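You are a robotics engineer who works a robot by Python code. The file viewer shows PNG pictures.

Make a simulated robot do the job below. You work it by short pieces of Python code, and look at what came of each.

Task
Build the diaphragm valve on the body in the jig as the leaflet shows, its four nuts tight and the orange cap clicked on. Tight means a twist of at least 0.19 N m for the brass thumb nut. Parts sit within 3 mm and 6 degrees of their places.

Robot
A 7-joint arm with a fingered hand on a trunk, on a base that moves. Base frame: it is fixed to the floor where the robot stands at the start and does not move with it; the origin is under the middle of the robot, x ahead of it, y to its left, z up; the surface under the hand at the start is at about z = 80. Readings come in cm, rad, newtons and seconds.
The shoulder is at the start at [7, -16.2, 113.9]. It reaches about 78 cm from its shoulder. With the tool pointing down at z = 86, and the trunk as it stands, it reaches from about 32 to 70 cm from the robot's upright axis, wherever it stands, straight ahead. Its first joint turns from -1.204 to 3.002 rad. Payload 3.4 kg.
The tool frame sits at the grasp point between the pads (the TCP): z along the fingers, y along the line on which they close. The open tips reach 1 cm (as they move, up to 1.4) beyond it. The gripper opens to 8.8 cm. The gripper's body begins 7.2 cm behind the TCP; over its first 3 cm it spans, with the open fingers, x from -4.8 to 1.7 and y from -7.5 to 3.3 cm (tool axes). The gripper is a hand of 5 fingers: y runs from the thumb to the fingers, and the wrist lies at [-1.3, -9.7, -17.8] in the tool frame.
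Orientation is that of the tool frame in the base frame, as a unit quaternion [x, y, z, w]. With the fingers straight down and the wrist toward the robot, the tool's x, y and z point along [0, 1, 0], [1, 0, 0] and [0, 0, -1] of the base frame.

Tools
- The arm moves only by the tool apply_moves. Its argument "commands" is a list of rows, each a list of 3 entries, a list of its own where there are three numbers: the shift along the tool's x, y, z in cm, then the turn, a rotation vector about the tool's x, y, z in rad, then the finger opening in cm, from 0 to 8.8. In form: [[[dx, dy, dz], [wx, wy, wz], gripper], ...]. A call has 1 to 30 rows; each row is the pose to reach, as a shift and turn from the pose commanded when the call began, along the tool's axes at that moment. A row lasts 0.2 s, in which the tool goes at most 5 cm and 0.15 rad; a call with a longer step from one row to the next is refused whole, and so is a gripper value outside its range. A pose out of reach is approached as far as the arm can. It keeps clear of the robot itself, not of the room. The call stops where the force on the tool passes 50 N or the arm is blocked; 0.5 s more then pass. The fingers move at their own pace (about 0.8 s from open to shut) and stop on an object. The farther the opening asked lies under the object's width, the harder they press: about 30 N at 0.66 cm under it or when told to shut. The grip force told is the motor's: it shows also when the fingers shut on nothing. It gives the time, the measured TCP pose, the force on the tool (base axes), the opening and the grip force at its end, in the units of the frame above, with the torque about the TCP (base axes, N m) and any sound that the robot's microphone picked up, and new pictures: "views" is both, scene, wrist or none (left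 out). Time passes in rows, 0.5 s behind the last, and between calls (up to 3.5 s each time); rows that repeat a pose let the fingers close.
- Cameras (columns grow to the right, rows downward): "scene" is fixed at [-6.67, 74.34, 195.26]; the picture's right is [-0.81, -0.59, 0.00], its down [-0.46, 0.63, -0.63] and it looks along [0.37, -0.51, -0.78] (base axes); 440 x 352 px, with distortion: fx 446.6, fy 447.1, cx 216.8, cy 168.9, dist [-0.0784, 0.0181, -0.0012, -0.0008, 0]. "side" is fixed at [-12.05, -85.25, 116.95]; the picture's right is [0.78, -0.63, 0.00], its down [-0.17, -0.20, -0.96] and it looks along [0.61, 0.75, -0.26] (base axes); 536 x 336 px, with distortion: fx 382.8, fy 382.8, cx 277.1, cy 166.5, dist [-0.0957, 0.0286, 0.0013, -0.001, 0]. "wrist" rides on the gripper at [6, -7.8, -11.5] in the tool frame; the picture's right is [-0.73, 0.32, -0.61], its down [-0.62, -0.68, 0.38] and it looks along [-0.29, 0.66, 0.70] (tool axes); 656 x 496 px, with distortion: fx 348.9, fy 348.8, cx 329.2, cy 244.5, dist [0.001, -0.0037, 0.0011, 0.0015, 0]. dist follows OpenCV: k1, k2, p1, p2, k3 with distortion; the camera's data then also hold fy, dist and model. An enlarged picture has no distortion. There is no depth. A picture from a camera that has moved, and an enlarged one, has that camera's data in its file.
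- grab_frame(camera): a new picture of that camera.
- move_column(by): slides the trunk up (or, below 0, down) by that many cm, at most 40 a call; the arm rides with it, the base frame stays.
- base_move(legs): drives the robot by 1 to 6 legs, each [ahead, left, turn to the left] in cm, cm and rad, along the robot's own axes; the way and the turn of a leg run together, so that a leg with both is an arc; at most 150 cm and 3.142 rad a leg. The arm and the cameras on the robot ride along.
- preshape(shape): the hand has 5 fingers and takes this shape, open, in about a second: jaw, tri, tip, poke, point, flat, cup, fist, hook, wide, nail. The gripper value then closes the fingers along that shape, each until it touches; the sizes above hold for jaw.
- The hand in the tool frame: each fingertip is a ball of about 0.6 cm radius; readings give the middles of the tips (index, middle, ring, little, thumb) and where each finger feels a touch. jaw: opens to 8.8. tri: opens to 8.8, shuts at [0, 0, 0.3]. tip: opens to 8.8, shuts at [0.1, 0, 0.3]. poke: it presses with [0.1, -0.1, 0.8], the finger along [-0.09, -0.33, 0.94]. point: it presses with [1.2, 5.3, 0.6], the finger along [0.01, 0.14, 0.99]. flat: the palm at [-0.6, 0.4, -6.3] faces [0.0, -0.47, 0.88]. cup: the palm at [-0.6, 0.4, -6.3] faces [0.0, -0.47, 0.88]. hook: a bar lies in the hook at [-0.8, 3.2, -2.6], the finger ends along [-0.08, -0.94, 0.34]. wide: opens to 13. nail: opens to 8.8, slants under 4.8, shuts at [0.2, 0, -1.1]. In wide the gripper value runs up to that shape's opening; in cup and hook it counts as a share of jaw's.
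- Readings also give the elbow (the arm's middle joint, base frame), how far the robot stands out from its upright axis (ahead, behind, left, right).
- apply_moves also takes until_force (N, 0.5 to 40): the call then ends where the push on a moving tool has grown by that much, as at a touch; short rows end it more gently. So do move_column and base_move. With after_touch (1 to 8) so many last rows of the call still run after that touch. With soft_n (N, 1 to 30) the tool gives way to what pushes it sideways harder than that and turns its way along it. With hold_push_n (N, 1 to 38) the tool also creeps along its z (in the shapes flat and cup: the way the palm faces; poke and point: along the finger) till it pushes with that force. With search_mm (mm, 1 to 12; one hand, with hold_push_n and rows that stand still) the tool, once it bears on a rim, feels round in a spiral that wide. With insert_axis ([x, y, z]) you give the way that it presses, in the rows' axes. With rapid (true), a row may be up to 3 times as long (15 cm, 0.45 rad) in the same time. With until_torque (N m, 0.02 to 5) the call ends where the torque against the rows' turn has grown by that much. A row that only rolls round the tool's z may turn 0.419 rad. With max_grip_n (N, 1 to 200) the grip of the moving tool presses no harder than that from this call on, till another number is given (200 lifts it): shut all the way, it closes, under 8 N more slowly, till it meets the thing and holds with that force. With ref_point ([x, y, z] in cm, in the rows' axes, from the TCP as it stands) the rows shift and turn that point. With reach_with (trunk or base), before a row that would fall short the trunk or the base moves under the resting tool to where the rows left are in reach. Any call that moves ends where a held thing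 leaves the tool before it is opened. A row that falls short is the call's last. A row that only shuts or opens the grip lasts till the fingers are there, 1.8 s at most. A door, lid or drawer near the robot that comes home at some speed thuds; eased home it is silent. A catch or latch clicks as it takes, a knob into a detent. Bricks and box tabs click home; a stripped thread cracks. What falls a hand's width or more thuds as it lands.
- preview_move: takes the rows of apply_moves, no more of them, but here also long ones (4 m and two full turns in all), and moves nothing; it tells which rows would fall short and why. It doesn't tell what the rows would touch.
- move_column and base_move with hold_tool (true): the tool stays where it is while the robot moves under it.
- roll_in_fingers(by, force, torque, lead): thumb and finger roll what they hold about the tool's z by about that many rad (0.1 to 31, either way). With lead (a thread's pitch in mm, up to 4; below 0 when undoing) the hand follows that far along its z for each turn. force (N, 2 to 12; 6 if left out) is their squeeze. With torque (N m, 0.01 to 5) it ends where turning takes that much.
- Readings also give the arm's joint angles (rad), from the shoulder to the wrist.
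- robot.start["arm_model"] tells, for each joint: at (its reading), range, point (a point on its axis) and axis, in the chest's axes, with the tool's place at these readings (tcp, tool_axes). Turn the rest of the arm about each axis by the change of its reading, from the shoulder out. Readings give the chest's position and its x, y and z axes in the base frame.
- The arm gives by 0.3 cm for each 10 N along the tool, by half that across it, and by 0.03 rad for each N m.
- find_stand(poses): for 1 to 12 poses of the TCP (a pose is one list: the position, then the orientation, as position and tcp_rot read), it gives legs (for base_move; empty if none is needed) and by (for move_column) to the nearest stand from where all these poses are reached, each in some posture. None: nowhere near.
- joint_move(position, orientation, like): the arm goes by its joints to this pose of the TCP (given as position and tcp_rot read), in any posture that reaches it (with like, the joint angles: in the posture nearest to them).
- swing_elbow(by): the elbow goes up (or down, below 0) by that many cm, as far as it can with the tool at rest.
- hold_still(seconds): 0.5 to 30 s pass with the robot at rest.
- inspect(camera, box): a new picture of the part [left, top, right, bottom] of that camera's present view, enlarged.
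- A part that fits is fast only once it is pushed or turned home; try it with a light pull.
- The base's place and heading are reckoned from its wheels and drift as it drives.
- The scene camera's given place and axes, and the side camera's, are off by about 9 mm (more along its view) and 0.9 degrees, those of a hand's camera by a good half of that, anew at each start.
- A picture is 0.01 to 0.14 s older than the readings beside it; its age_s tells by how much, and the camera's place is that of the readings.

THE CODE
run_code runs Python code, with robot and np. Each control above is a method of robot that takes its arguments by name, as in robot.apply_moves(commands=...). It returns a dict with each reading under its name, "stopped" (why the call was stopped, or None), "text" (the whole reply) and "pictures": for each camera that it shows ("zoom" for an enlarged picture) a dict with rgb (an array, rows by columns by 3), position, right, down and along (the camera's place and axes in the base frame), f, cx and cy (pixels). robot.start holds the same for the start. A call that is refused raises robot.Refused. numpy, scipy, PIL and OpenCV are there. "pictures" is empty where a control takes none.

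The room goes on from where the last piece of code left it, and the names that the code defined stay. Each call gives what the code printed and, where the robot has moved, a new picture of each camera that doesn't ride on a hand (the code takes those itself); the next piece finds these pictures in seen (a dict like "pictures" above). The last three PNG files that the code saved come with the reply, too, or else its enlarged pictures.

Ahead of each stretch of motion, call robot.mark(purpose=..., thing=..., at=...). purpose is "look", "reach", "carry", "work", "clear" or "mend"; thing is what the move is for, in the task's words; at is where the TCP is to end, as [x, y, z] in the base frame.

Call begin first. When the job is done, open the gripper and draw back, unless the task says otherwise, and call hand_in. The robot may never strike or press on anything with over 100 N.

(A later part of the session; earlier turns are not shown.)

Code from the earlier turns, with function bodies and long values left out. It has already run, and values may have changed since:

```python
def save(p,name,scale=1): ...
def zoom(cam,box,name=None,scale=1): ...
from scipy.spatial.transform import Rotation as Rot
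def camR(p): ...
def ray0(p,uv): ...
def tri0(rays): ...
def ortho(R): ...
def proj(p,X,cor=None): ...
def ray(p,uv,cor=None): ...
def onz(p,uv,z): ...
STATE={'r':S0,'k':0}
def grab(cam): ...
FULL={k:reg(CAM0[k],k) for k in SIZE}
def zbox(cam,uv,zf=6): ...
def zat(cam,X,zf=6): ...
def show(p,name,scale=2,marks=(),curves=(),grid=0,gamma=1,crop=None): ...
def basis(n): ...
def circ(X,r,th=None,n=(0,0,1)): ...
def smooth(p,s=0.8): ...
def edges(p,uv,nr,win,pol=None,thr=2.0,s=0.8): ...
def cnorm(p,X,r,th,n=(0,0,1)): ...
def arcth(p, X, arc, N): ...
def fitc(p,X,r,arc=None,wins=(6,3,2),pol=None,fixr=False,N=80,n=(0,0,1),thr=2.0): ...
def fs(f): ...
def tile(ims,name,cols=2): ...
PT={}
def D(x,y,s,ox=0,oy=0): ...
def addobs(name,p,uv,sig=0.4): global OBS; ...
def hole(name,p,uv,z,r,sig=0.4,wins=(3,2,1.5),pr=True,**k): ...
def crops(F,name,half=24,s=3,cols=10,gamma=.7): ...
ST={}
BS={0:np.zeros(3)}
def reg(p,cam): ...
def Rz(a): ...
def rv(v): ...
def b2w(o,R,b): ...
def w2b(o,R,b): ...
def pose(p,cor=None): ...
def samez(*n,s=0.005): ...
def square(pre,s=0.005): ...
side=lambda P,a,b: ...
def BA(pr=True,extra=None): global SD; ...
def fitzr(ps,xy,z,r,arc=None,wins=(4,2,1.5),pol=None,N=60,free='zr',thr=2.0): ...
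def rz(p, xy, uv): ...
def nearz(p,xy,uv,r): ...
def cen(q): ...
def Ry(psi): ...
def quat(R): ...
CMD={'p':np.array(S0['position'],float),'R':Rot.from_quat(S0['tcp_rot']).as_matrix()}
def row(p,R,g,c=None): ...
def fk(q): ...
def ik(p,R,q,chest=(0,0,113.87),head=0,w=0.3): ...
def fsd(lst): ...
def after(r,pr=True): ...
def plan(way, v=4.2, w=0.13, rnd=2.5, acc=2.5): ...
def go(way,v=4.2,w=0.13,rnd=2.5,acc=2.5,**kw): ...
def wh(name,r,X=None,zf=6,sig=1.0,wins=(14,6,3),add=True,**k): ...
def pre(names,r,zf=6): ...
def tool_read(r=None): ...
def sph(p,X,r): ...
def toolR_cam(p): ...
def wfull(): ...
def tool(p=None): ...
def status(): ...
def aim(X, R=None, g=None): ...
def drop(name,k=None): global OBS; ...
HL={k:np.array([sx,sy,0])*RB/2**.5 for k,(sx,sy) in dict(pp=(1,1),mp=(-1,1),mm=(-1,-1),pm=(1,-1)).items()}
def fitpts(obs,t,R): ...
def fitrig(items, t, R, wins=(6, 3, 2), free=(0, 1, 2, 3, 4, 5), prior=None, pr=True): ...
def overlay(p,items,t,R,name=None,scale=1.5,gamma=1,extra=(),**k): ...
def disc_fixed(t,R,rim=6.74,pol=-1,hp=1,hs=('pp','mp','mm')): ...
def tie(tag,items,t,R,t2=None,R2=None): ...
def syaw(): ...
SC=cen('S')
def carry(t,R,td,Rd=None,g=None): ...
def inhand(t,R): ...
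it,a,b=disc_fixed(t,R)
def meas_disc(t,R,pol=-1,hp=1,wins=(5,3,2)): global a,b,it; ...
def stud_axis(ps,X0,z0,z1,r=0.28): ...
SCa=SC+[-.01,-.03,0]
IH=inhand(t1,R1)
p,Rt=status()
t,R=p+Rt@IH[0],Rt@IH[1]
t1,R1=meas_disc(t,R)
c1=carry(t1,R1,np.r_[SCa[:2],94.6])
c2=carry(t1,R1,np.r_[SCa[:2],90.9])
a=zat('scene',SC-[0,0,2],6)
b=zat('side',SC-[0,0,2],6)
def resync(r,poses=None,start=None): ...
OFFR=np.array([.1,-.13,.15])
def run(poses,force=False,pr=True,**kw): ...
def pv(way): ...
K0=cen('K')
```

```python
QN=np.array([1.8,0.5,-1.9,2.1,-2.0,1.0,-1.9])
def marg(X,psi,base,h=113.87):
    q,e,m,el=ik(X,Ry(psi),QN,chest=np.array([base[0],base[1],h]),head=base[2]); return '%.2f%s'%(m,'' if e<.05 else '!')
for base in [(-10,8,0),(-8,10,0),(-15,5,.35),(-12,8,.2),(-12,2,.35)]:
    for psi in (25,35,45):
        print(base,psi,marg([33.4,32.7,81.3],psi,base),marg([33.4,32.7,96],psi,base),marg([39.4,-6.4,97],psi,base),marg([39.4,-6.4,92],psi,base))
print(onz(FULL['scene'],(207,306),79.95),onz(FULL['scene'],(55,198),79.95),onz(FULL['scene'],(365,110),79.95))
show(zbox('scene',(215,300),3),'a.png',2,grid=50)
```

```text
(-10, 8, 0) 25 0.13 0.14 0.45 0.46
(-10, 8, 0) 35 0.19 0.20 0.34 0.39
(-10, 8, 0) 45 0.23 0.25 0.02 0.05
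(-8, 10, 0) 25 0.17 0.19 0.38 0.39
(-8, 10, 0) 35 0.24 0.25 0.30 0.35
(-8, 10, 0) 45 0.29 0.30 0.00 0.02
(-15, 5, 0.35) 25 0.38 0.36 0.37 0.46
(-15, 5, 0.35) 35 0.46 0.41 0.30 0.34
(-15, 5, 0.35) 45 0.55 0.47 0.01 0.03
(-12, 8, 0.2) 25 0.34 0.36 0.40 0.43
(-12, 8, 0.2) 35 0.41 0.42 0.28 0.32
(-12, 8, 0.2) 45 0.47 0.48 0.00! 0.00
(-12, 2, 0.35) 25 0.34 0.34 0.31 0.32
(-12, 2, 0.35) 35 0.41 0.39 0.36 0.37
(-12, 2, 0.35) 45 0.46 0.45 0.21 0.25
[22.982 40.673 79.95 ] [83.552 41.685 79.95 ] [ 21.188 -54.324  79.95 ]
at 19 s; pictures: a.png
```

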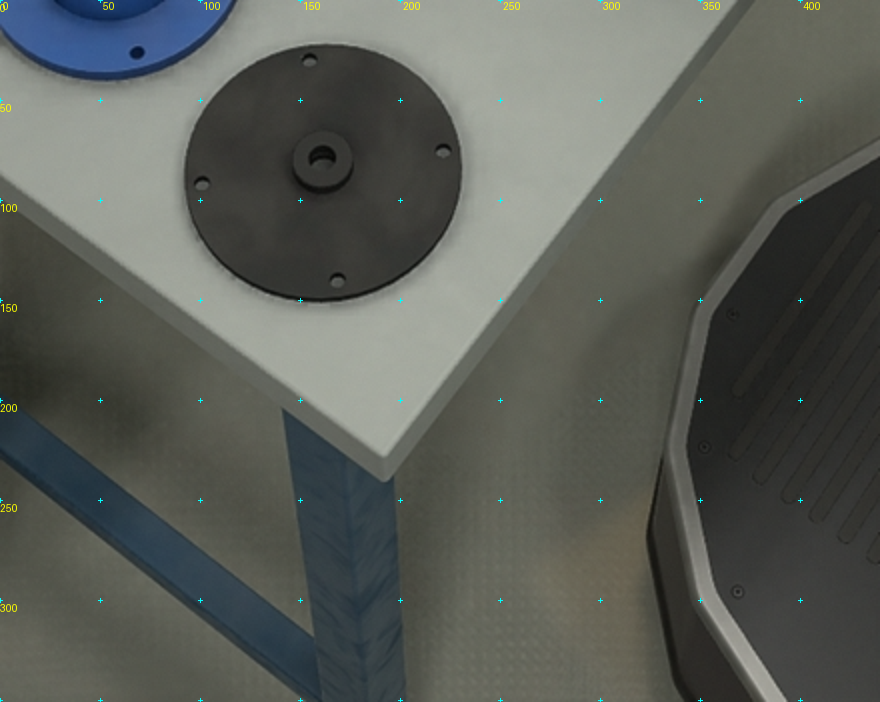

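```python
robot.mark(purpose='clear',thing='white diaphragm',at=[39,-5.5,100])
p0=CMD['p'].copy(); R0=CMD['R']
pl=[(p0,R0,2.4)]; CMD['g']=2.4
pl+=plan([(p0+[0,0,3.2],R0,2.8),([39,-5.0,100.5],Ry(45),4.6)],v=2.5,rnd=1.5,acc=2)
r=run(pl); status()
robot.mark(purpose='reach',thing='black diaphragm',at=[33.4,32.7,81.3])
def drive(legs,**kw):
    r0=STATE['r']; r=robot.base_move(legs=legs,**kw)
    b=max(BS)+1; BS[b]=BS[STATE['b']].copy(); STATE['b']=b
    h0,h1=np.array(r0['robot x, y, heading']),np.array(r['robot x, y, heading']); Q=Rz(h1[2]-h0[2])
    if not kw.get('hold_tool'):
        CMD['p']=Q@(CMD['p']-np.r_[h0[:2],0])+np.r_[h1[:2],0]; CMD['R']=Q@CMD['R']
    after(r); print(r['robot x, y, heading'],r['chest position'],r['chest axes']); return r
r=drive([[-11.5,6,0.35]]); status()
show(wfull(),'a.png',1.5,marks=[proj(wfull(),PT[n]) for n in PT if n[0] in 'KBSr' or n=='wheel'])
```

```text
t 21.5 stop None pos [38.89, -4.85, 100.47] dcmd [-0.11  0.15 -0.03] drot(mrad) [0.8 1.8 1.4] F [0.1, 0.1, -0.5] M [0.01, -0.01, -0.01] g 4.4 0.1
  q [1.951, 0.873, -1.827, 2.395, -1.864, 0.955, -2.26] tips [[0.62, 2.81, 0.29], [-0.71, 2.94, 0.31], [-2.14, -0.64, -4.75], [-3.14, -0.74, -5.24], [0.05, -2.85, 0.24]] {"joints allow a turn about the tool's z of": [2.967, -0.349]}
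true [ 38.807  -4.967 100.265] true-cmd [-0.193  0.033 -0.235] rot [0.7 0.9 1.2] true-read [-0.083 -0.117 -0.205]
t 23.3 stop None pos [26.04, 12.33, 100.35] dcmd [ 0.039 -0.532 -0.15 ] drot(mrad) [ 0.4  2.  -2.2] F [0.1, 0.6, 0.5] M [-0.02, -0.02, 0.01] g 4.44 0.0
  q [1.951, 0.873, -1.827, 2.395, -1.864, 0.955, -2.264] tips [[0.62, 2.81, 0.29], [-0.71, 2.94, 0.31], [-2.14, -0.64, -4.75], [-3.14, -0.74, -5.24], [0.05, -2.85, 0.24]] 
[-12.19, 3.81, 0.348] [-12.05, 3.62, 113.98] [[0.9411, 0.3381, -0.0002], [-0.3381, 0.9411, 0.0013], [0.0006, -0.0011, 1.0]]
true [ 25.995  12.231 100.456] true-cmd [-0.005 -0.631 -0.044] rot [-0.6 -0.7 -4.3] true-read [-0.045 -0.099  0.106]
at 23 s; pictures: scene, side, a.png
```

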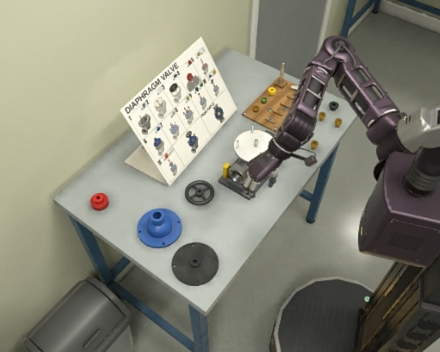

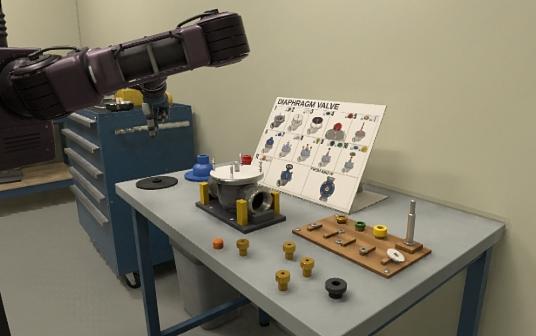

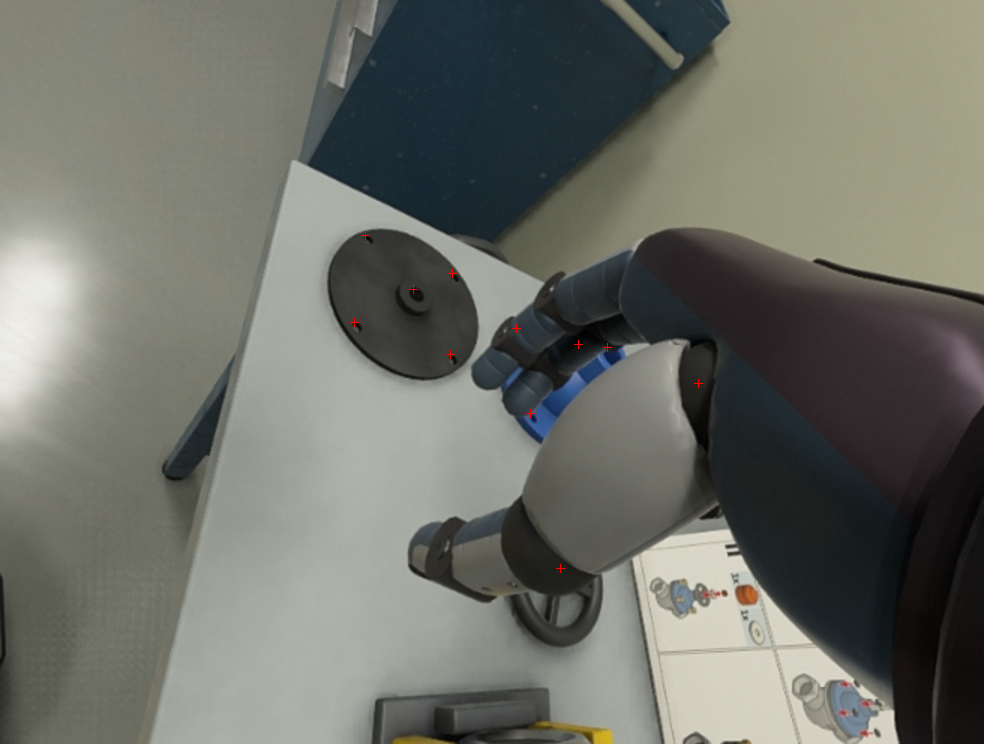

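```python
RAD={'Kc':.67,'red':.65,'wheel':.546,'Bc':1.24,'gland':.735,'yellow':.747,'green':.74,'brass':.74}
def rad(n): return RAD.get(n,.322 if n.startswith('nut') else .35 if n[0]=='w' else .374)
def coarse(name,uv):
    X=onz(wfull(),uv,PT[name][2]); BS[STATE['b']][:2]+=(PT[name]-X)[:2]; print('shift',PT[name]-X)
def loc(names,wins=(8,4,2),pic='a.png',**k):
    F=[]
    for n in names:
        f=wh(n,rad(n),pol=k.get('pol',1),wins=wins,add=False); F.append(f)
        if f['n']>45 and abs(f['r']-rad(n))<.025: addobs(n,f['p'],f['uv'],1.)
        else: print('   rejected',n)
    BA(); print('station',ST.get(STATE['k']))
    if pic: crops(F,pic,half=30,s=3,cols=6)
coarse('Kc',D(417,295,1.5)); loc(['Kc','Kpp','Kpm','Kmp','Kmm','Bmm'])
status(); K0=cen('K')
PSI=30
r=go([aim(np.r_[K0[:2],0]+[-1,-2.5,90],Ry(PSI),5.0),aim(np.r_[K0[:2],84.3],Ry(PSI),4.8)],v=4,acc=3)
status()
show(wfull(),'b.png',1.5,marks=[proj(wfull(),PT[n]) for n in PT if n[0] in 'KBSr' or n=='wheel'])
```

```text
shift [-0.323  0.367  0.   ]
Kc X=[33.358 32.735 81.297] r=0.678 rms=0.06 n=80 d [-0.005  0.014  0.   ]
Kpp X=[37.561 36.902 80.381] r=0.381 rms=0.14 n=66 d [ 0.03  -0.003  0.   ]
Kpm X=[37.539 28.522 80.381] r=0.381 rms=0.11 n=60 d [-0.003 -0.026  0.   ]
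Kmp X=[29.164 36.922 80.38 ] r=0.381 rms=0.14 n=62 d [-0.009  0.029  0.   ]
Kmm X=[29.139 28.547 80.381] r=0.385 rms=0.15 n=57 d [-0.046  0.011  0.   ]
Bmm X=[45.703 25.186 80.776] r=0.377 rms=0.12 n=80 d [ 0.023 -0.076  0.   ]
cost 28.1 nobs 202
scene [-8.779 -9.486 -4.194 -0.458 -0.201 -1.263] +- [0.952 1.857 1.857 0.265 0.236 0.337]
side [ 7.124 -0.47   9.299  0.631 -0.033  1.273] +- [0.947 2.272 1.09  0.228 0.311 0.223]
wrist [1.357 1.321 0.402 0.013 0.368 0.016] +- [1.887 1.564 1.962 0.199 0.151 0.234]
base 1 [-0.059  0.483  0.005]
station [-0.     0.001  0.    -0.     0.002 -0.043]
true [ 25.866  12.648 100.393] true-cmd [-0.014 -0.629 -0.107] rot [-1.   0.5 -4.2] true-read [-0.055 -0.097  0.043]
t 26.2 stop None pos [33.87, 32.35, 84.45] dcmd [ 0.277 -0.563  0.043] drot(mrad) [3.2 3.5 0.6] F [0.1, -0.3, 0.5] M [0.02, 0.03, 0.03] g 4.83 0.0
  q [1.494, 0.079, -1.892, 1.508, -2.321, 1.129, -1.595] tips [[0.7, 2.97, 0.33], [-0.71, 2.99, 0.41], [-2.14, -0.64, -4.75], [-3.14, -0.74, -5.24], [-0.01, -3.07, 0.34]] {"joints allow a turn about the tool's z of": [1.047, -0.698]}
true [33.569 32.842 84.238] true-cmd [ 0.194 -0.522 -0.169] rot [2.2 2.5 0.9] true-read [-0.086  0.04  -0.212]
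at 26 s; pictures: scene, side, a.png, b.png
```

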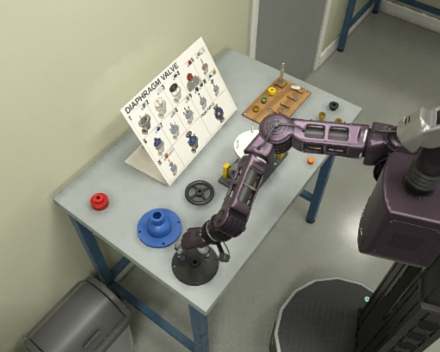

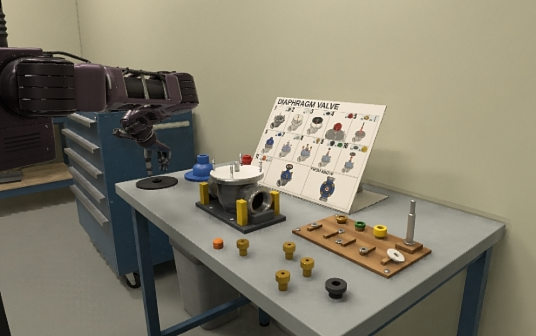

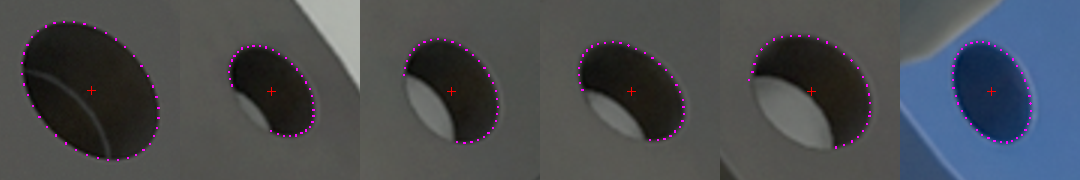

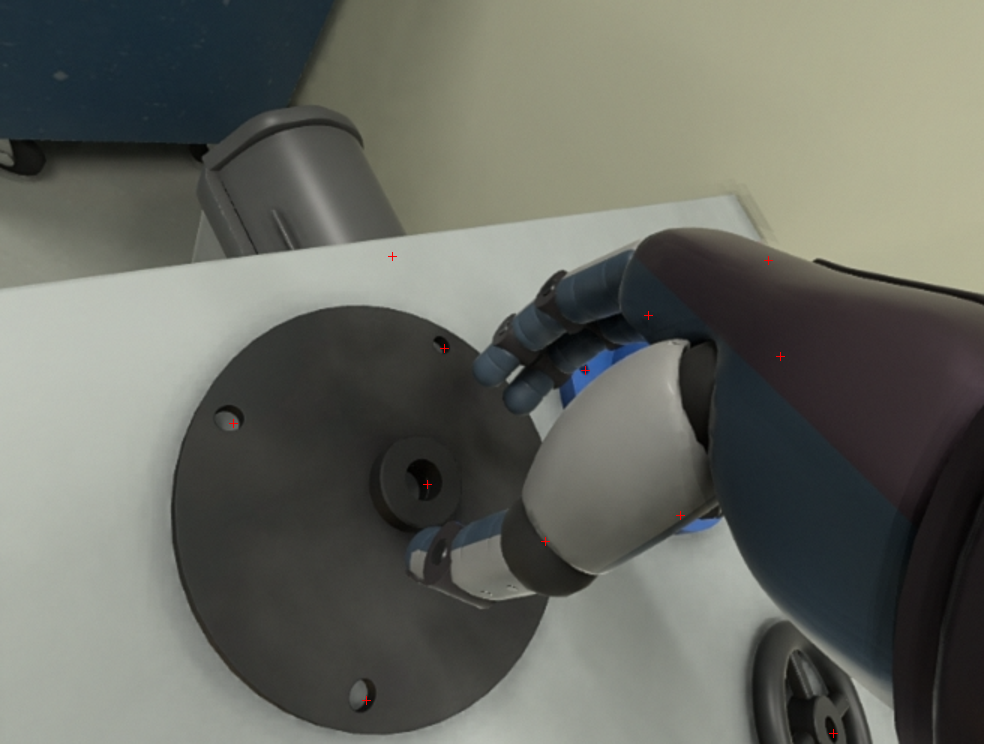

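```python
loc(['Kc','Kpp','Kmp','Kmm','wheel'],wins=(25,10,4,2),pic=None)
status(); K0=cen('K'); T=np.r_[K0[:2],81.2]-0.08*Ry(PSI)[:,1]; print(T)
r=run(plan([aim(T+[0,0,1.0],Ry(PSI),4.2)],v=1.0,acc=2)+[aim(T+[0,0,z],Ry(PSI),4.2) for z in (.7,.45,.25,.1,-.05)],until_force=3)
status()
tile([show(zat('side',T,6),None,1.5,gamma=.6),show(zat('wrist',T,3),None,1.1,gamma=.7)],'a.png')
```

```text
Kc X=[33.345 32.918 81.298] r=0.680 rms=0.14 n=72 d [-0.022  0.181  0.   ]
Kpp X=[37.502 37.115 80.38 ] r=0.384 rms=0.34 n=60 d [-0.033  0.194  0.   ]
Kmp X=[29.134 37.089 80.38 ] r=0.395 rms=0.41 n=74 d [-0.041  0.18   0.   ]
Kmm X=[29.163 28.723 80.38 ] r=0.391 rms=0.48 n=65 d [-0.023  0.173  0.   ]
wheel X=[47.51  12.86  81.199] r=0.548 rms=0.09 n=80 d [0.032 0.181 0.   ]
cost 30.4 nobs 212
scene [-8.92  -9.78  -4.147 -0.471 -0.229 -1.329] +- [0.937 1.78  1.698 0.26  0.231 0.326]
side [ 7.268 -0.55   9.319  0.692 -0.004  1.246] +- [0.909 2.091 1.076 0.218 0.309 0.206]
wrist [1.766 1.24  0.546 0.039 0.368 0.062] +- [1.716 1.331 1.822 0.197 0.145 0.232]
base 1 [-0.066  0.364  0.004]
station [-0.     0.    -0.001  0.004 -0.034 -0.01 ]
true [33.646 32.679 84.209] true-cmd [ 0.243 -0.573 -0.198] rot [2.2 2.7 0.1] true-read [-0.037 -0.011 -0.241]
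[33.342 32.724 81.2  ]
t 28.8 stop stopped in row 9: the force on the tool changed by as much as was asked; the commanded pose now lies on the row's line, as far along as the tool got pos [33.4, 32.34, 81.57] dcmd [ 0.111 -0.619 -0.15 ] drot(mrad) [-1.5  0.3 -5.1] F [0.6, 0.5, 1.4] M [-0.02, -0.03, 0.02] g 4.22 0.1
  q [1.44, 0.051, -1.922, 1.468, -2.374, 1.115, -1.564] tips [[0.65, 2.74, 0.25], [-0.66, 2.68, 0.27], [-2.14, -0.6, -4.59], [-3.14, -0.74, -5.24], [0.02, -2.81, 0.28]] {'touch': [None, [-1.01, 2.61, 1.0], None, None, [0.34, -3.06, 1.02]], "joints allow a turn about the tool's z of": [1.047, -0.698], 'stopped in row 9': "the force on the tool changed by as much as was asked; the commanded pose now lies on the row's line, as far along as the tool got"}
true [33.265 32.777 81.441] true-cmd [ 0.165 -0.52  -0.279] rot [-2.1 -1.1 -4.2] true-read [ 0.053  0.099 -0.129]
at 29 s; pictures: scene, side, a.png
```

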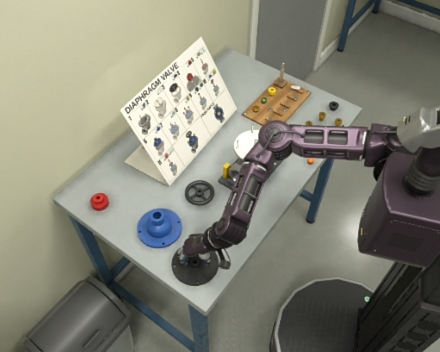

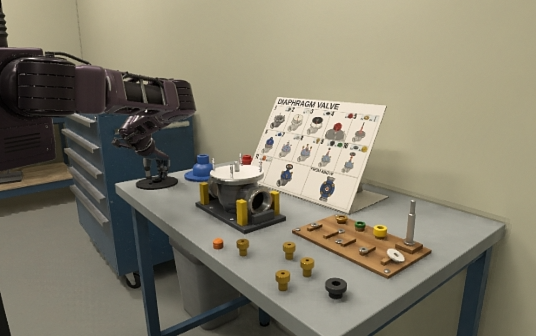

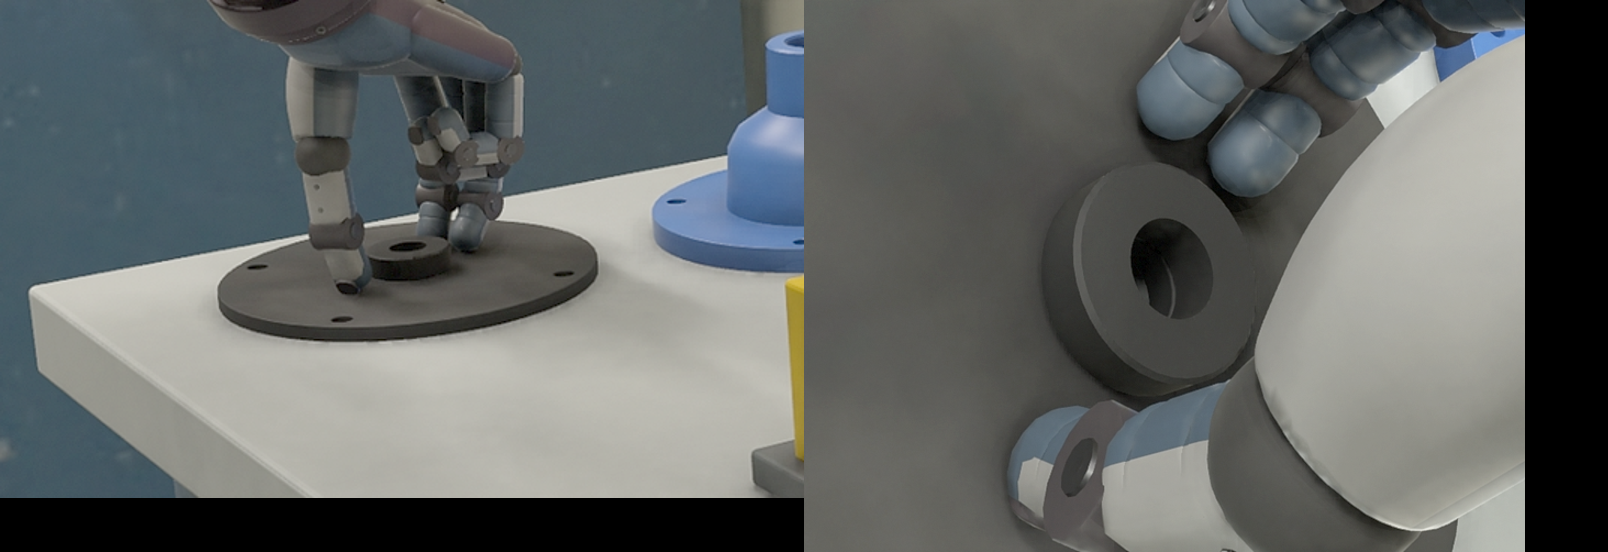

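```python
a0=(CMD['p']+[0.05,-0.03,0],CMD['R'])
r=run([(a0[0],a0[1],3.4),(a0[0],a0[1],0),(a0[0],a0[1],0),(a0[0],a0[1],0)],max_grip_n=8)
status()
tile([show(zat('side',T,6),None,1.5,gamma=.6),show(zat('wrist',T,3),None,1.1,gamma=.7)],'a.png')
```

```text
t 29.8 stop stopped in row 1: the held thing left the tool; the commanded pose is now the measured one pos [33.53, 32.41, 81.59] dcmd [-0.1   0.13 -0.15] drot(mrad) [0. 0. 0.] F [0.1, 0.7, -0.5] M [0.0, 0.03, -0.01] g 3.43 0.1
  q [1.442, 0.052, -1.922, 1.466, -2.37, 1.114, -1.567] tips [[0.84, 2.2, 0.27], [-0.73, 2.31, 0.23], [-2.11, -0.64, -4.77], [-3.14, -0.74, -5.24], [-0.04, -2.47, 0.28]] {"joints allow a turn about the tool's z of": [1.047, -0.698], 'stopped in row 1': 'the held thing left the tool; the commanded pose is now the measured one'}
true [33.181 32.864 81.644] true-cmd [-0.261  0.245 -0.096] rot [-1.1  0.5 -0.9] true-read [-0.161  0.115  0.054]
at 30 s; pictures: scene, side, a.png
```

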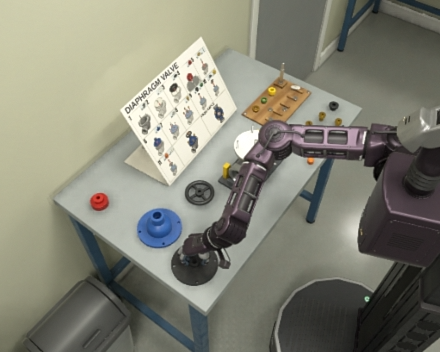

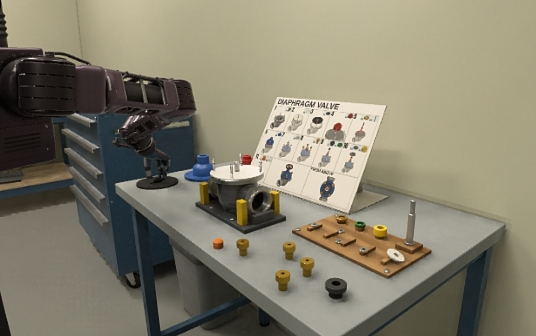

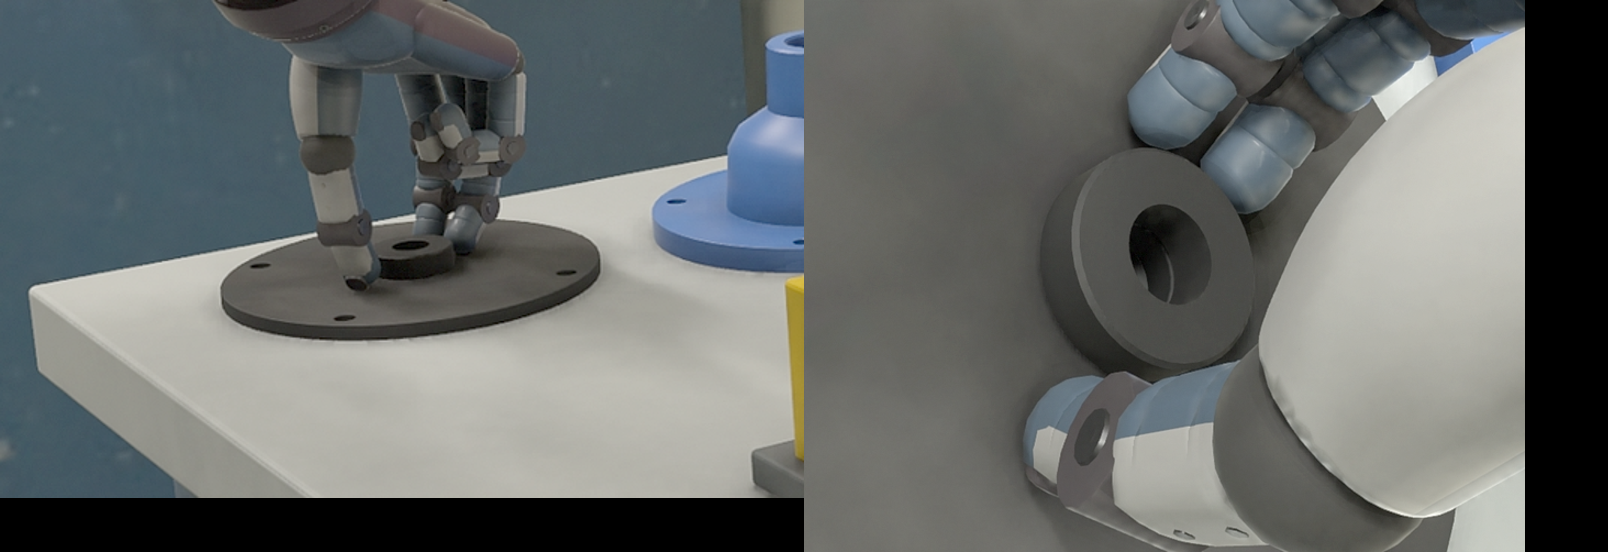

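```python
pc=CMD['p']+[0.03,0.02,-0.12]
r=run([(pc,CMD['R'],0)]*4,max_grip_n=8,hold_push_n=2)
status()
tile([show(zat('side',T,6),None,1.5,gamma=.6),show(zat('wrist',T,3),None,1.1,gamma=.7)],'a.png')
```

```text
t 31.1 stop None pos [33.54, 32.45, 81.55] dcmd [-0.1   0.13 -0.15] drot(mrad) [0. 0. 0.] F [-0.5, 1.9, 1.0] M [0.0, 0.02, 0.03] g 2.33 8.0
  q [1.442, 0.052, -1.922, 1.464, -2.37, 1.112, -1.569] tips [[0.82, 1.74, 0.3], [-0.66, 1.9, 0.29], [-2.1, -0.55, -4.93], [-2.95, -0.7, -5.49], [0.02, -1.75, 0.13]] {'mean force': [0.23, 0.38, 1.84], 'touch': [[0.54, 1.39, 0.26], [-0.71, 1.51, 0.24], None, None, [-0.09, -1.39, 0.32]], "joints allow a turn about the tool's z of": [1.047, -0.698]}
true [33.195 32.9   81.608] true-cmd [-0.258  0.24  -0.092] rot [-1.2  1.2 -0.1] true-read [-0.158  0.111  0.058]
at 31 s; pictures: scene, side, a.png
```

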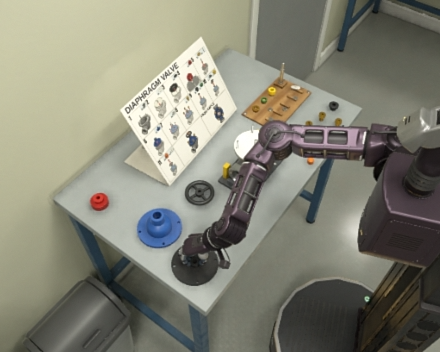

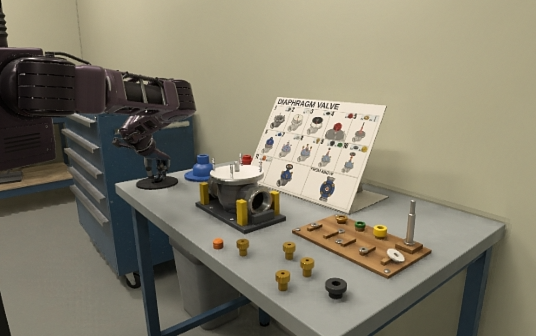

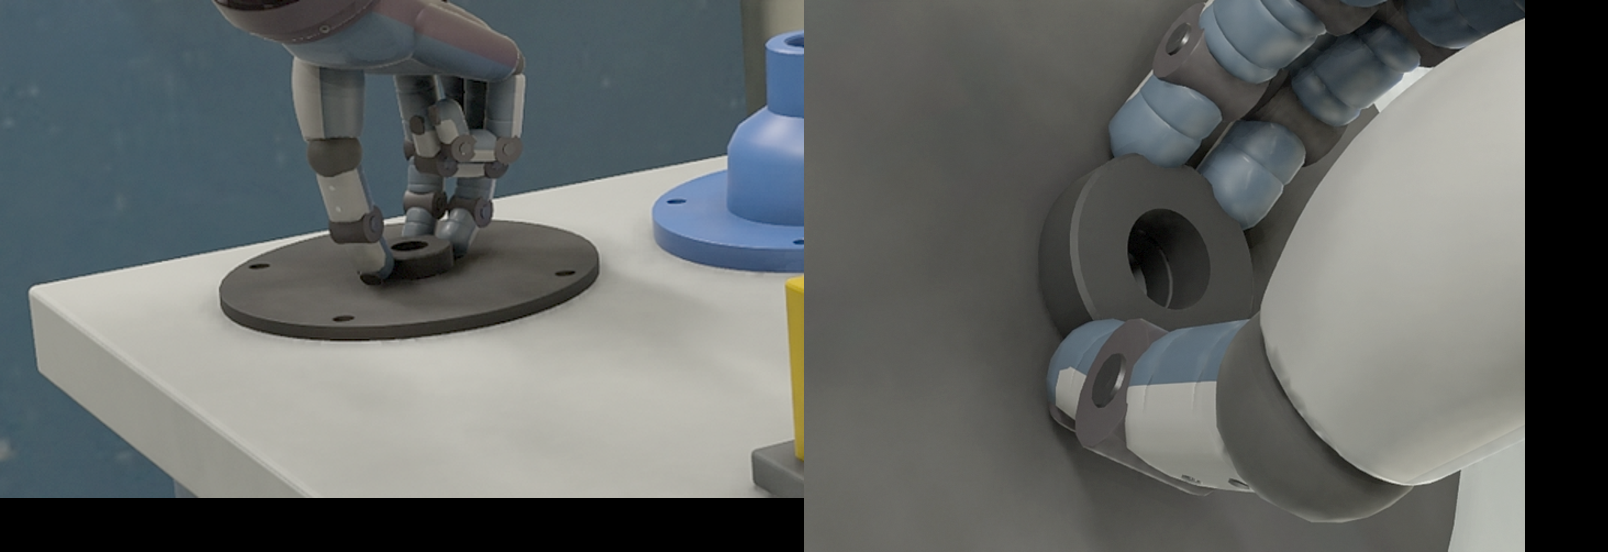

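```python
robot.mark(purpose='carry',thing='black diaphragm',at=[SC[0],SC[1],92.6])
r=go([(CMD['p']+[0,0,1.2],CMD['R'],0)],v=.6,acc=2)
p,Rt=status()
def disc_wrist(t,R,hs,rim=6.74,pol=1):
    return [(zat('wrist',t+R@HL[k],6),HL[k],.378,None,1,1,60) for k in hs]+[(wfull(),(0,0,0),rim,[(-110,110)],pol,1,100)]
tile([show(zat('side',T,6),None,1.5,gamma=.6),show(zat('wrist',T+[0,0,1],3),None,1.1,gamma=.7)],'a.png')
```

```text
t 32.3 stop None pos [33.52, 32.35, 82.69] dcmd [-0.12  0.03 -0.21] drot(mrad) [0. 0. 0.] F [-0.2, 0.4, -0.7] M [0.0, 0.02, -0.02] g 2.28 8.1
  q [1.464, 0.058, -1.909, 1.484, -2.349, 1.127, -1.576] tips [[0.82, 1.74, 0.3], [-0.66, 1.9, 0.29], [-2.11, -0.53, -5.42], [-3.11, -0.53, -5.87], [0.02, -1.75, 0.13]] {'touch': [[0.48, 1.38, 0.26], [-0.75, 1.56, 0.29], None, None, [0.0, -1.36, 0.22]], "joints allow a turn about the tool's z of": [1.047, -0.698]}
true [33.373 32.878 82.681] true-cmd [-0.079  0.219 -0.219] rot [-1.4 -1.2  0.9] true-read [ 0.041  0.19  -0.009]
at 32 s; pictures: scene, side, a.png
```

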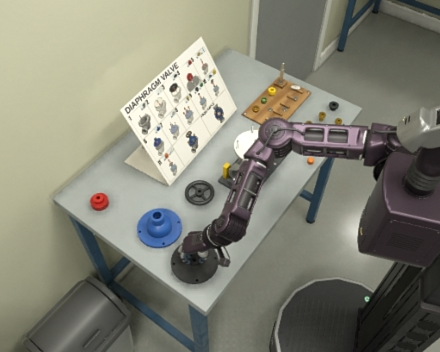

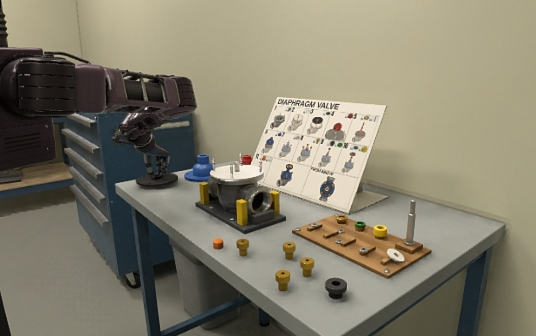

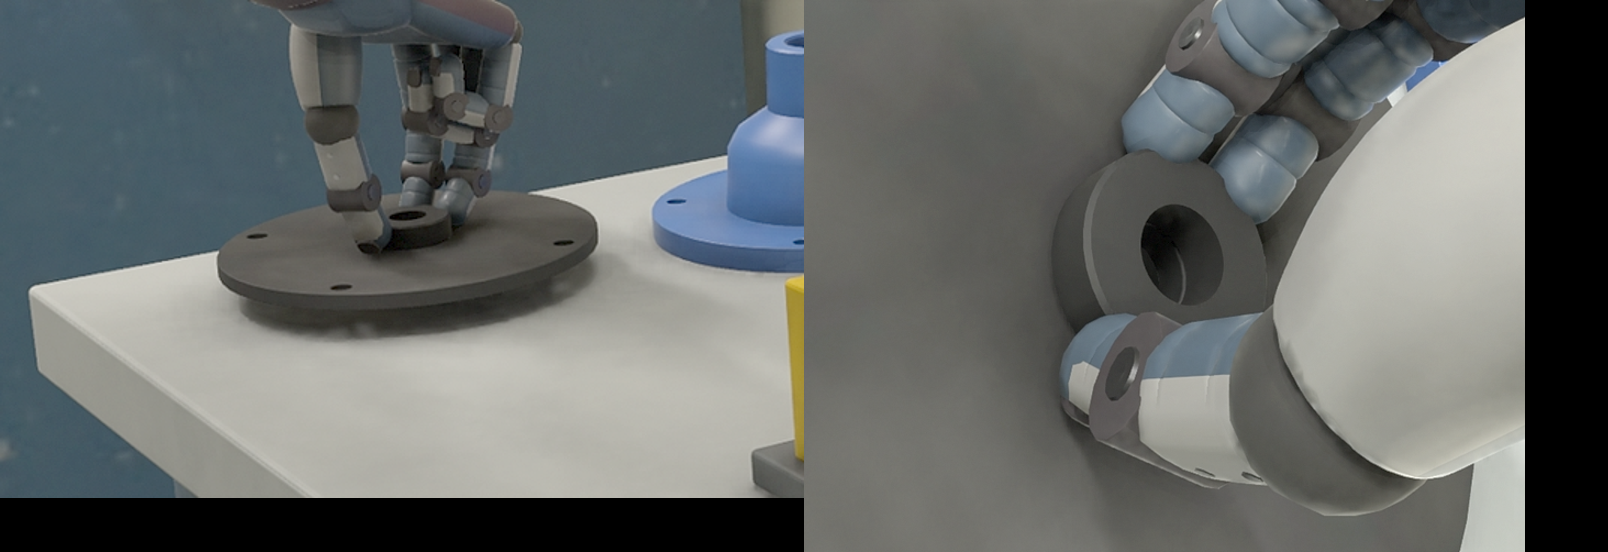

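```python
p,Rt=tool(); t=p+Rt@np.array([0,0.1,1.1]); R=np.eye(3)
iw=disc_wrist(t,R,('mp','mm','pp'))+[(zat('wrist',t+[0,0,.92],6),(0,0,.92),.675,None,1,1,60)]
t2,R2=fitrig(iw,t,R,wins=(14,8,4,2,2))
tile([overlay(i[0],iw,t2,R2,scale=.7,gamma=.7) for i in iw],'b.png',3)
IH=inhand(t2,R2); print(IH[0])
```

```text
fit [33.545 32.875 81.571] rot deg [ 0.207 -0.027  0.054] wr33/60:0.77 wr51/60:0.27 wr50/60:0.13 wr61/100:0.27 wr60/60:0.15
[-0.081  0.147  1.111]
at 32 s; pictures: b.png
```

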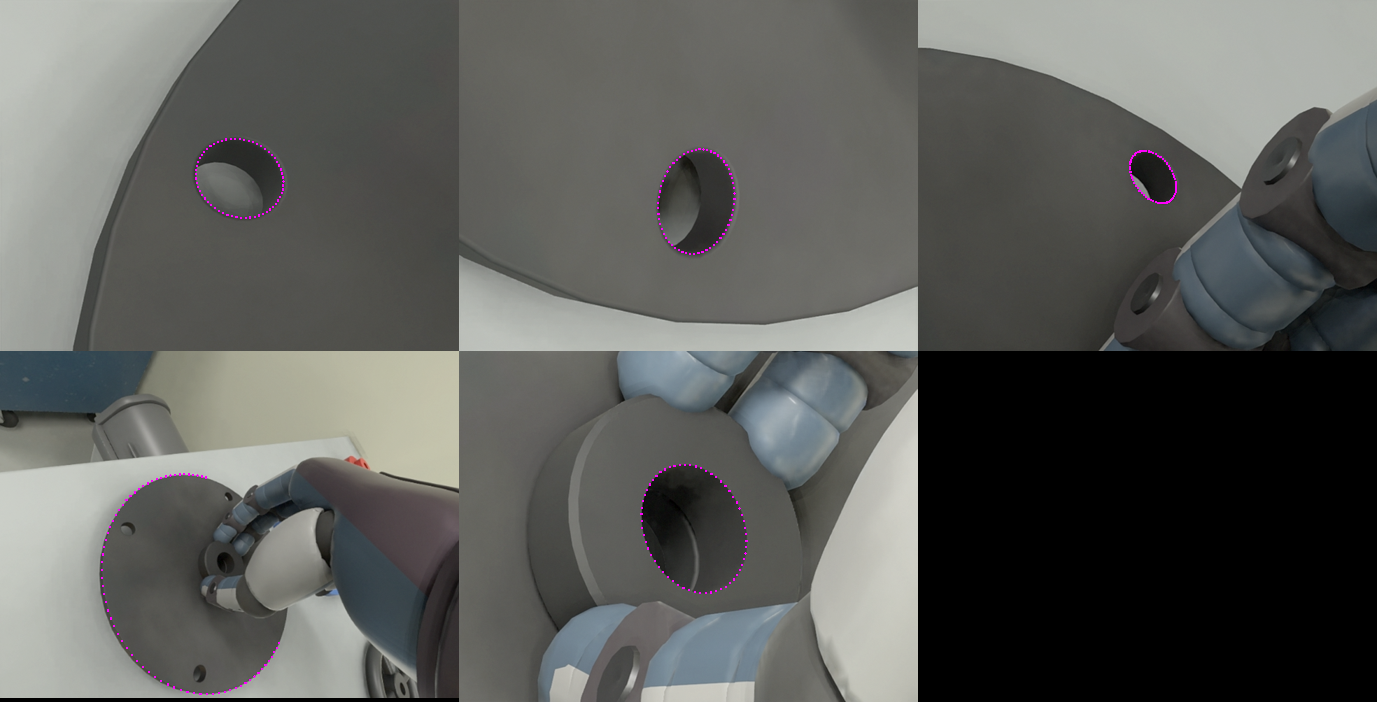

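```python
SC=cen('S'); SCa=SC+[-.01,-.03,0]; print(SC)
Rd=Rz(syaw())
way=[carry(t2,R2,[33.8,31,89],Rd),carry(t2,R2,[36.5,14,97.3],Rd),carry(t2,R2,SCa+[-.3,2,2.6],Rd),carry(t2,R2,SCa+[0,0,1.3],Rd)]
r=go(way,v=3.0,rnd=4,acc=3.5)
p,Rt=status(); t,R=p+Rt@IH[0],Rt@IH[1]; print('pred',t)
def disc_fixed(t,R,rim=6.74,pol=1,hp=None,hs=('pp','mp','mm')):
    a=zat('scene',t,6); b=zat('side',t-[0,0,1],6)
    it=[(a,(0,0,0),rim,[(60,125),(-125,-60)],pol,1,80),(b,(0,0,0),rim,[(90,165),(195,270)],pol,1,100)]+[(a,HL[k],.372,None,hp,1,30) for k in hs]+[(b,HL[k],.365,None,1,1,20) for k in ('mp','mm','pm')]
    return it,a,b
t1,R1=meas_disc(t,R,pol=1,hp=None)
tile([overlay(a,it,t1,R1,gamma=.7),overlay(b,it,t1,R1,gamma=.7)],'a.png'); show(wfull(),'b.png',1.3,gamma=.8)
```

```text
[39.507 -6.346 94.365]
t 37.1 stop None pos [39.44, -6.89, 96.74] dcmd [-0.005  0.06  -0.254] drot(mrad) [-3.6 -0.9  1. ] F [-0.3, -0.5, -0.8] M [-0.03, -0.02, -0.02] g 2.27 7.9
  q [1.915, 1.393, -1.929, 2.178, -1.953, 1.018, -2.412] tips [[0.82, 1.74, 0.3], [-0.66, 1.9, 0.29], [-2.11, -0.53, -5.42], [-3.11, -0.53, -5.87], [0.02, -1.75, 0.13]] {'touch': [[0.49, 1.34, 0.36], [-0.71, 1.58, 0.26], None, None, [-0.06, -1.25, 0.21]], "joints allow a turn about the tool's z of": [1.222, -0.349]}
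true [39.284 -6.392 96.718] true-cmd [-0.121  0.196 -0.276] rot [-5.8 -0.2  0.2] true-read [-0.116  0.137 -0.022]
pred [39.454 -6.404 95.608]
fit [39.577 -6.613 95.548] rot deg [-0.022  0.272 -0.549] sc54/80:0.17 si93/100:0.08 sc21/30:0.37 sc23/30:0.39 sc23/30:0.40 si20/20:0.15 si20/20:0.21 si19/20:0.18
 centre err [ 0.069 -0.267  1.183]  holes-studs [[0.1, -0.33, 1.16], [0.13, -0.23, 1.2], [0.04, -0.21, 1.2], [0.01, -0.3, 1.16]]
at 37 s; pictures: scene, side, a.png, b.png
```

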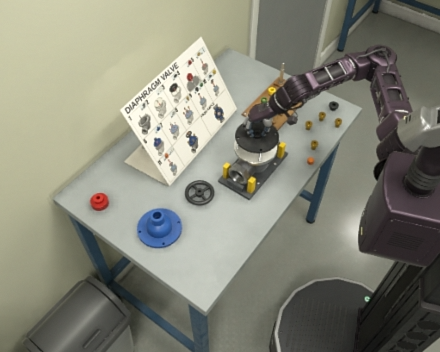

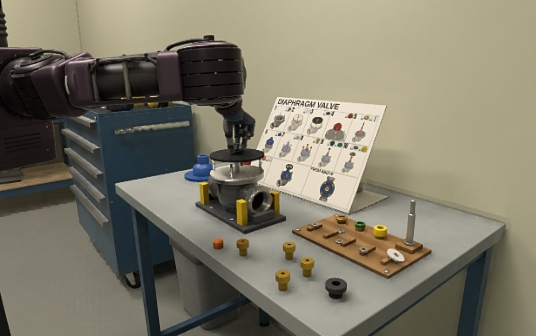

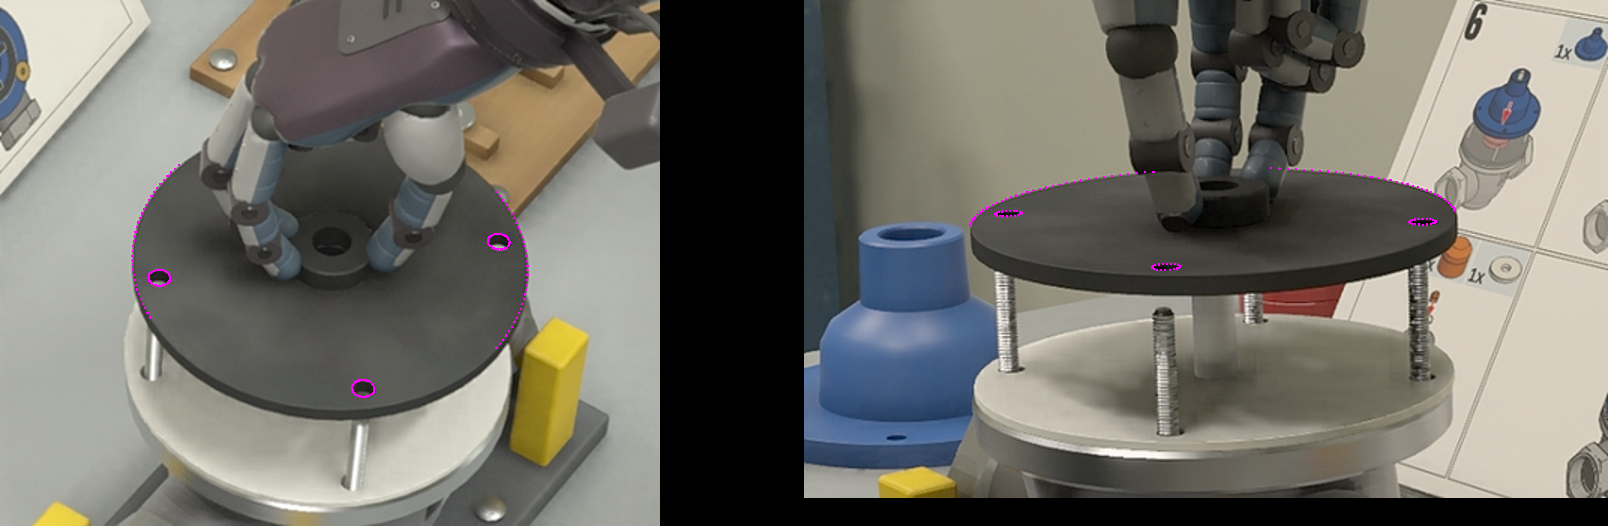

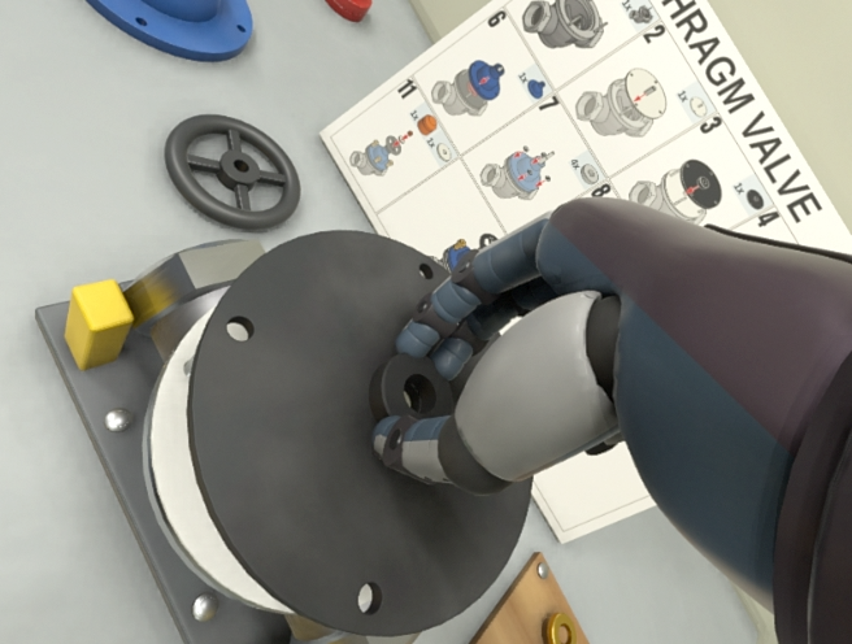

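```python
def step_to(t1,R1,td,Rd=None,**kw):
    c=carry(t1,R1,td,Rd); k=dict(v=.4,w=.03,acc=2); k.update(kw); return go([c],**k)
td=np.r_[SCa[:2],95.1]
r=step_to(t1,R1,td,Rd,until_force=3); status()
t1,R1=meas_disc(td,Rd,pol=1,hp=None)
tile([overlay(a,it,t1,R1,gamma=.7),overlay(b,it,t1,R1,gamma=.7)],'a.png')
```

```text
t 38.2 stop None pos [39.38, -6.59, 96.33] dcmd [ 0.022  0.126 -0.215] drot(mrad) [ 2.  -1.9 -3.1] F [0.4, 0.4, -0.9] M [0.02, 0.03, 0.01] g 2.17 8.2
  q [1.901, 1.391, -1.932, 2.183, -1.974, 0.997, -2.402] tips [[0.75, 1.66, 0.38], [-0.66, 1.9, 0.29], [-2.14, -0.42, -5.47], [-3.11, -0.53, -5.87], [0.09, -1.75, 0.21]] {'touch': [[0.5, 1.42, 0.41], [-0.59, 1.55, 0.34], None, None, [0.07, -1.14, 0.23]], "joints allow a turn about the tool's z of": [1.396, -0.349]}
true [39.219 -6.136 96.24 ] true-cmd [-0.098  0.219 -0.304] rot [ 1.2 -1.8 -1.7] true-read [-0.12   0.092 -0.09 ]
fit [39.548 -6.288 95.081] rot deg [-1.03  -0.375 -1.338] sc54/80:0.17 si93/100:0.06 sc24/30:0.18 sc24/30:0.24 sc22/30:0.22 si20/20:0.12 si20/20:0.15 si20/20:0.16
 centre err [0.041 0.058 0.717]  holes-studs [[0.13, -0.06, 0.67], [0.16, 0.15, 0.61], [-0.05, 0.18, 0.76], [-0.08, -0.03, 0.82]]
at 38 s; pictures: scene, side, a.png
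```

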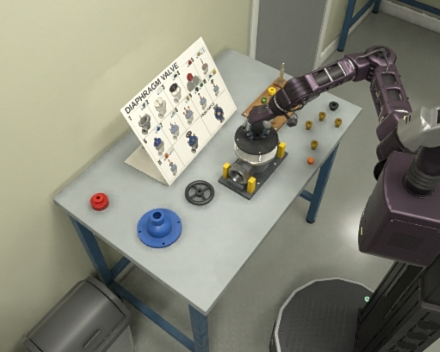

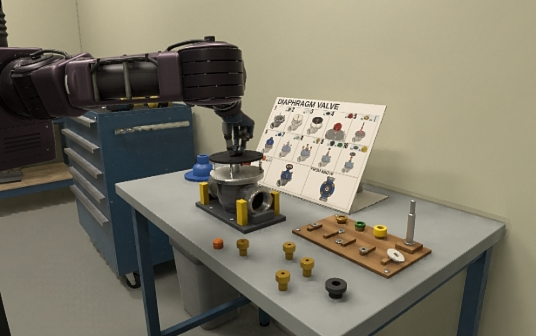

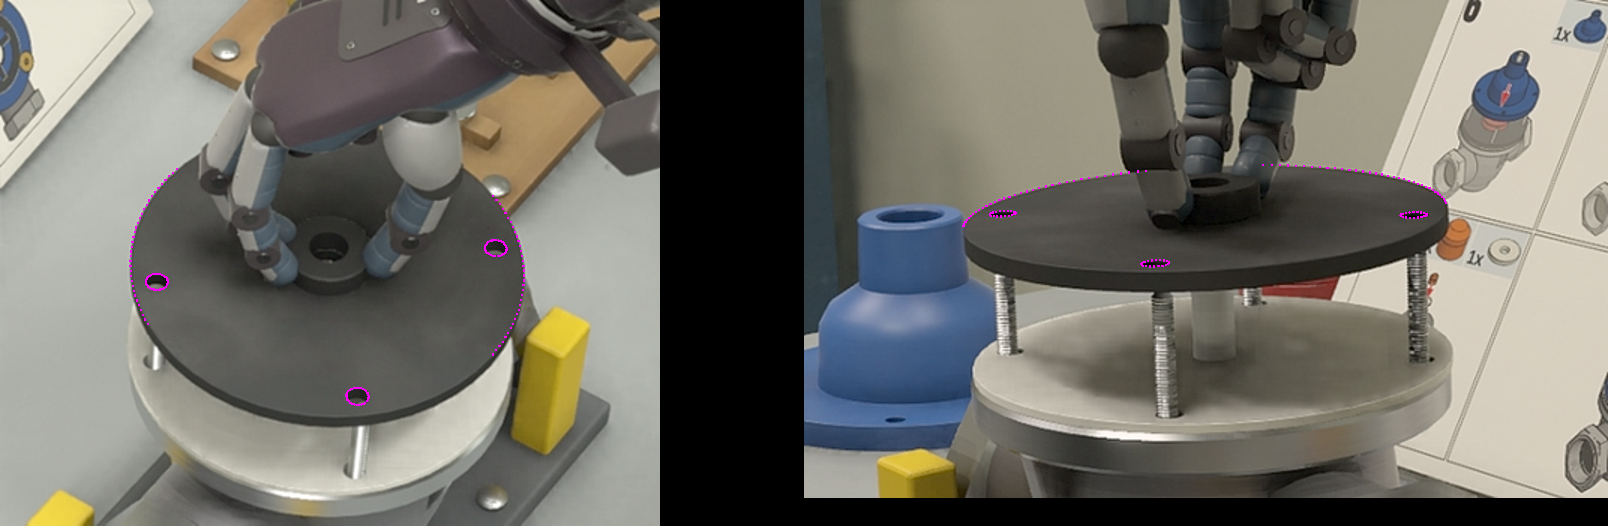

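```python
c1=carry(t1,R1,np.r_[SCa[:2],95.02],Rd); c2=carry(t1,R1,np.r_[SCa[:2],91.35],Rd)
pl=[c1,c1]; sv=dict(CMD); CMD['p'],CMD['R']=c1[0],c1[1]; pl+=plan([c2],v=.45,acc=3); CMD.update(sv)
r=run(pl,until_force=3.5); status()
a=zat('scene',SC-[0,0,2],6); b=zat('side',SC-[0,0,2],6); tile([show(a,None,1.5,gamma=.7),show(b,None,1.5,gamma=.7)],'a.png')
```

```text
t 40.3 stop stopped in row 8: the force on the tool changed by as much as was asked; the commanded pose now lies on the row's line, as far along as the tool got pos [39.29, -6.66, 95.15] dcmd [-0.021  0.173 -0.15 ] drot(mrad) [-2.2 -0.2  1.4] F [0.2, 1.0, -1.1] M [-0.01, 0.02, 0.01] g 2.16 7.6
  q [1.866, 1.407, -1.937, 2.173, -1.972, 0.941, -2.443] tips [[0.75, 1.66, 0.38], [-0.66, 1.9, 0.29], [-2.14, -0.42, -5.47], [-3.11, -0.53, -5.87], [0.0, -1.6, 0.19]] {'touch': [[0.55, 1.39, 0.4], [-0.76, 1.47, 0.36], None, None, [-0.11, -1.22, 0.25]], "joints allow a turn about the tool's z of": [1.396, -0.175], 'stopped in row 8': "the force on the tool changed by as much as was asked; the commanded pose now lies on the row's line, as far along as the tool got"}
true [39.095 -6.168 95.223] true-cmd [-0.176  0.304 -0.077] rot [-1.6 -2.   0.2] true-read [-0.154  0.131  0.073]
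at 40 s; pictures: scene, side, a.png
```

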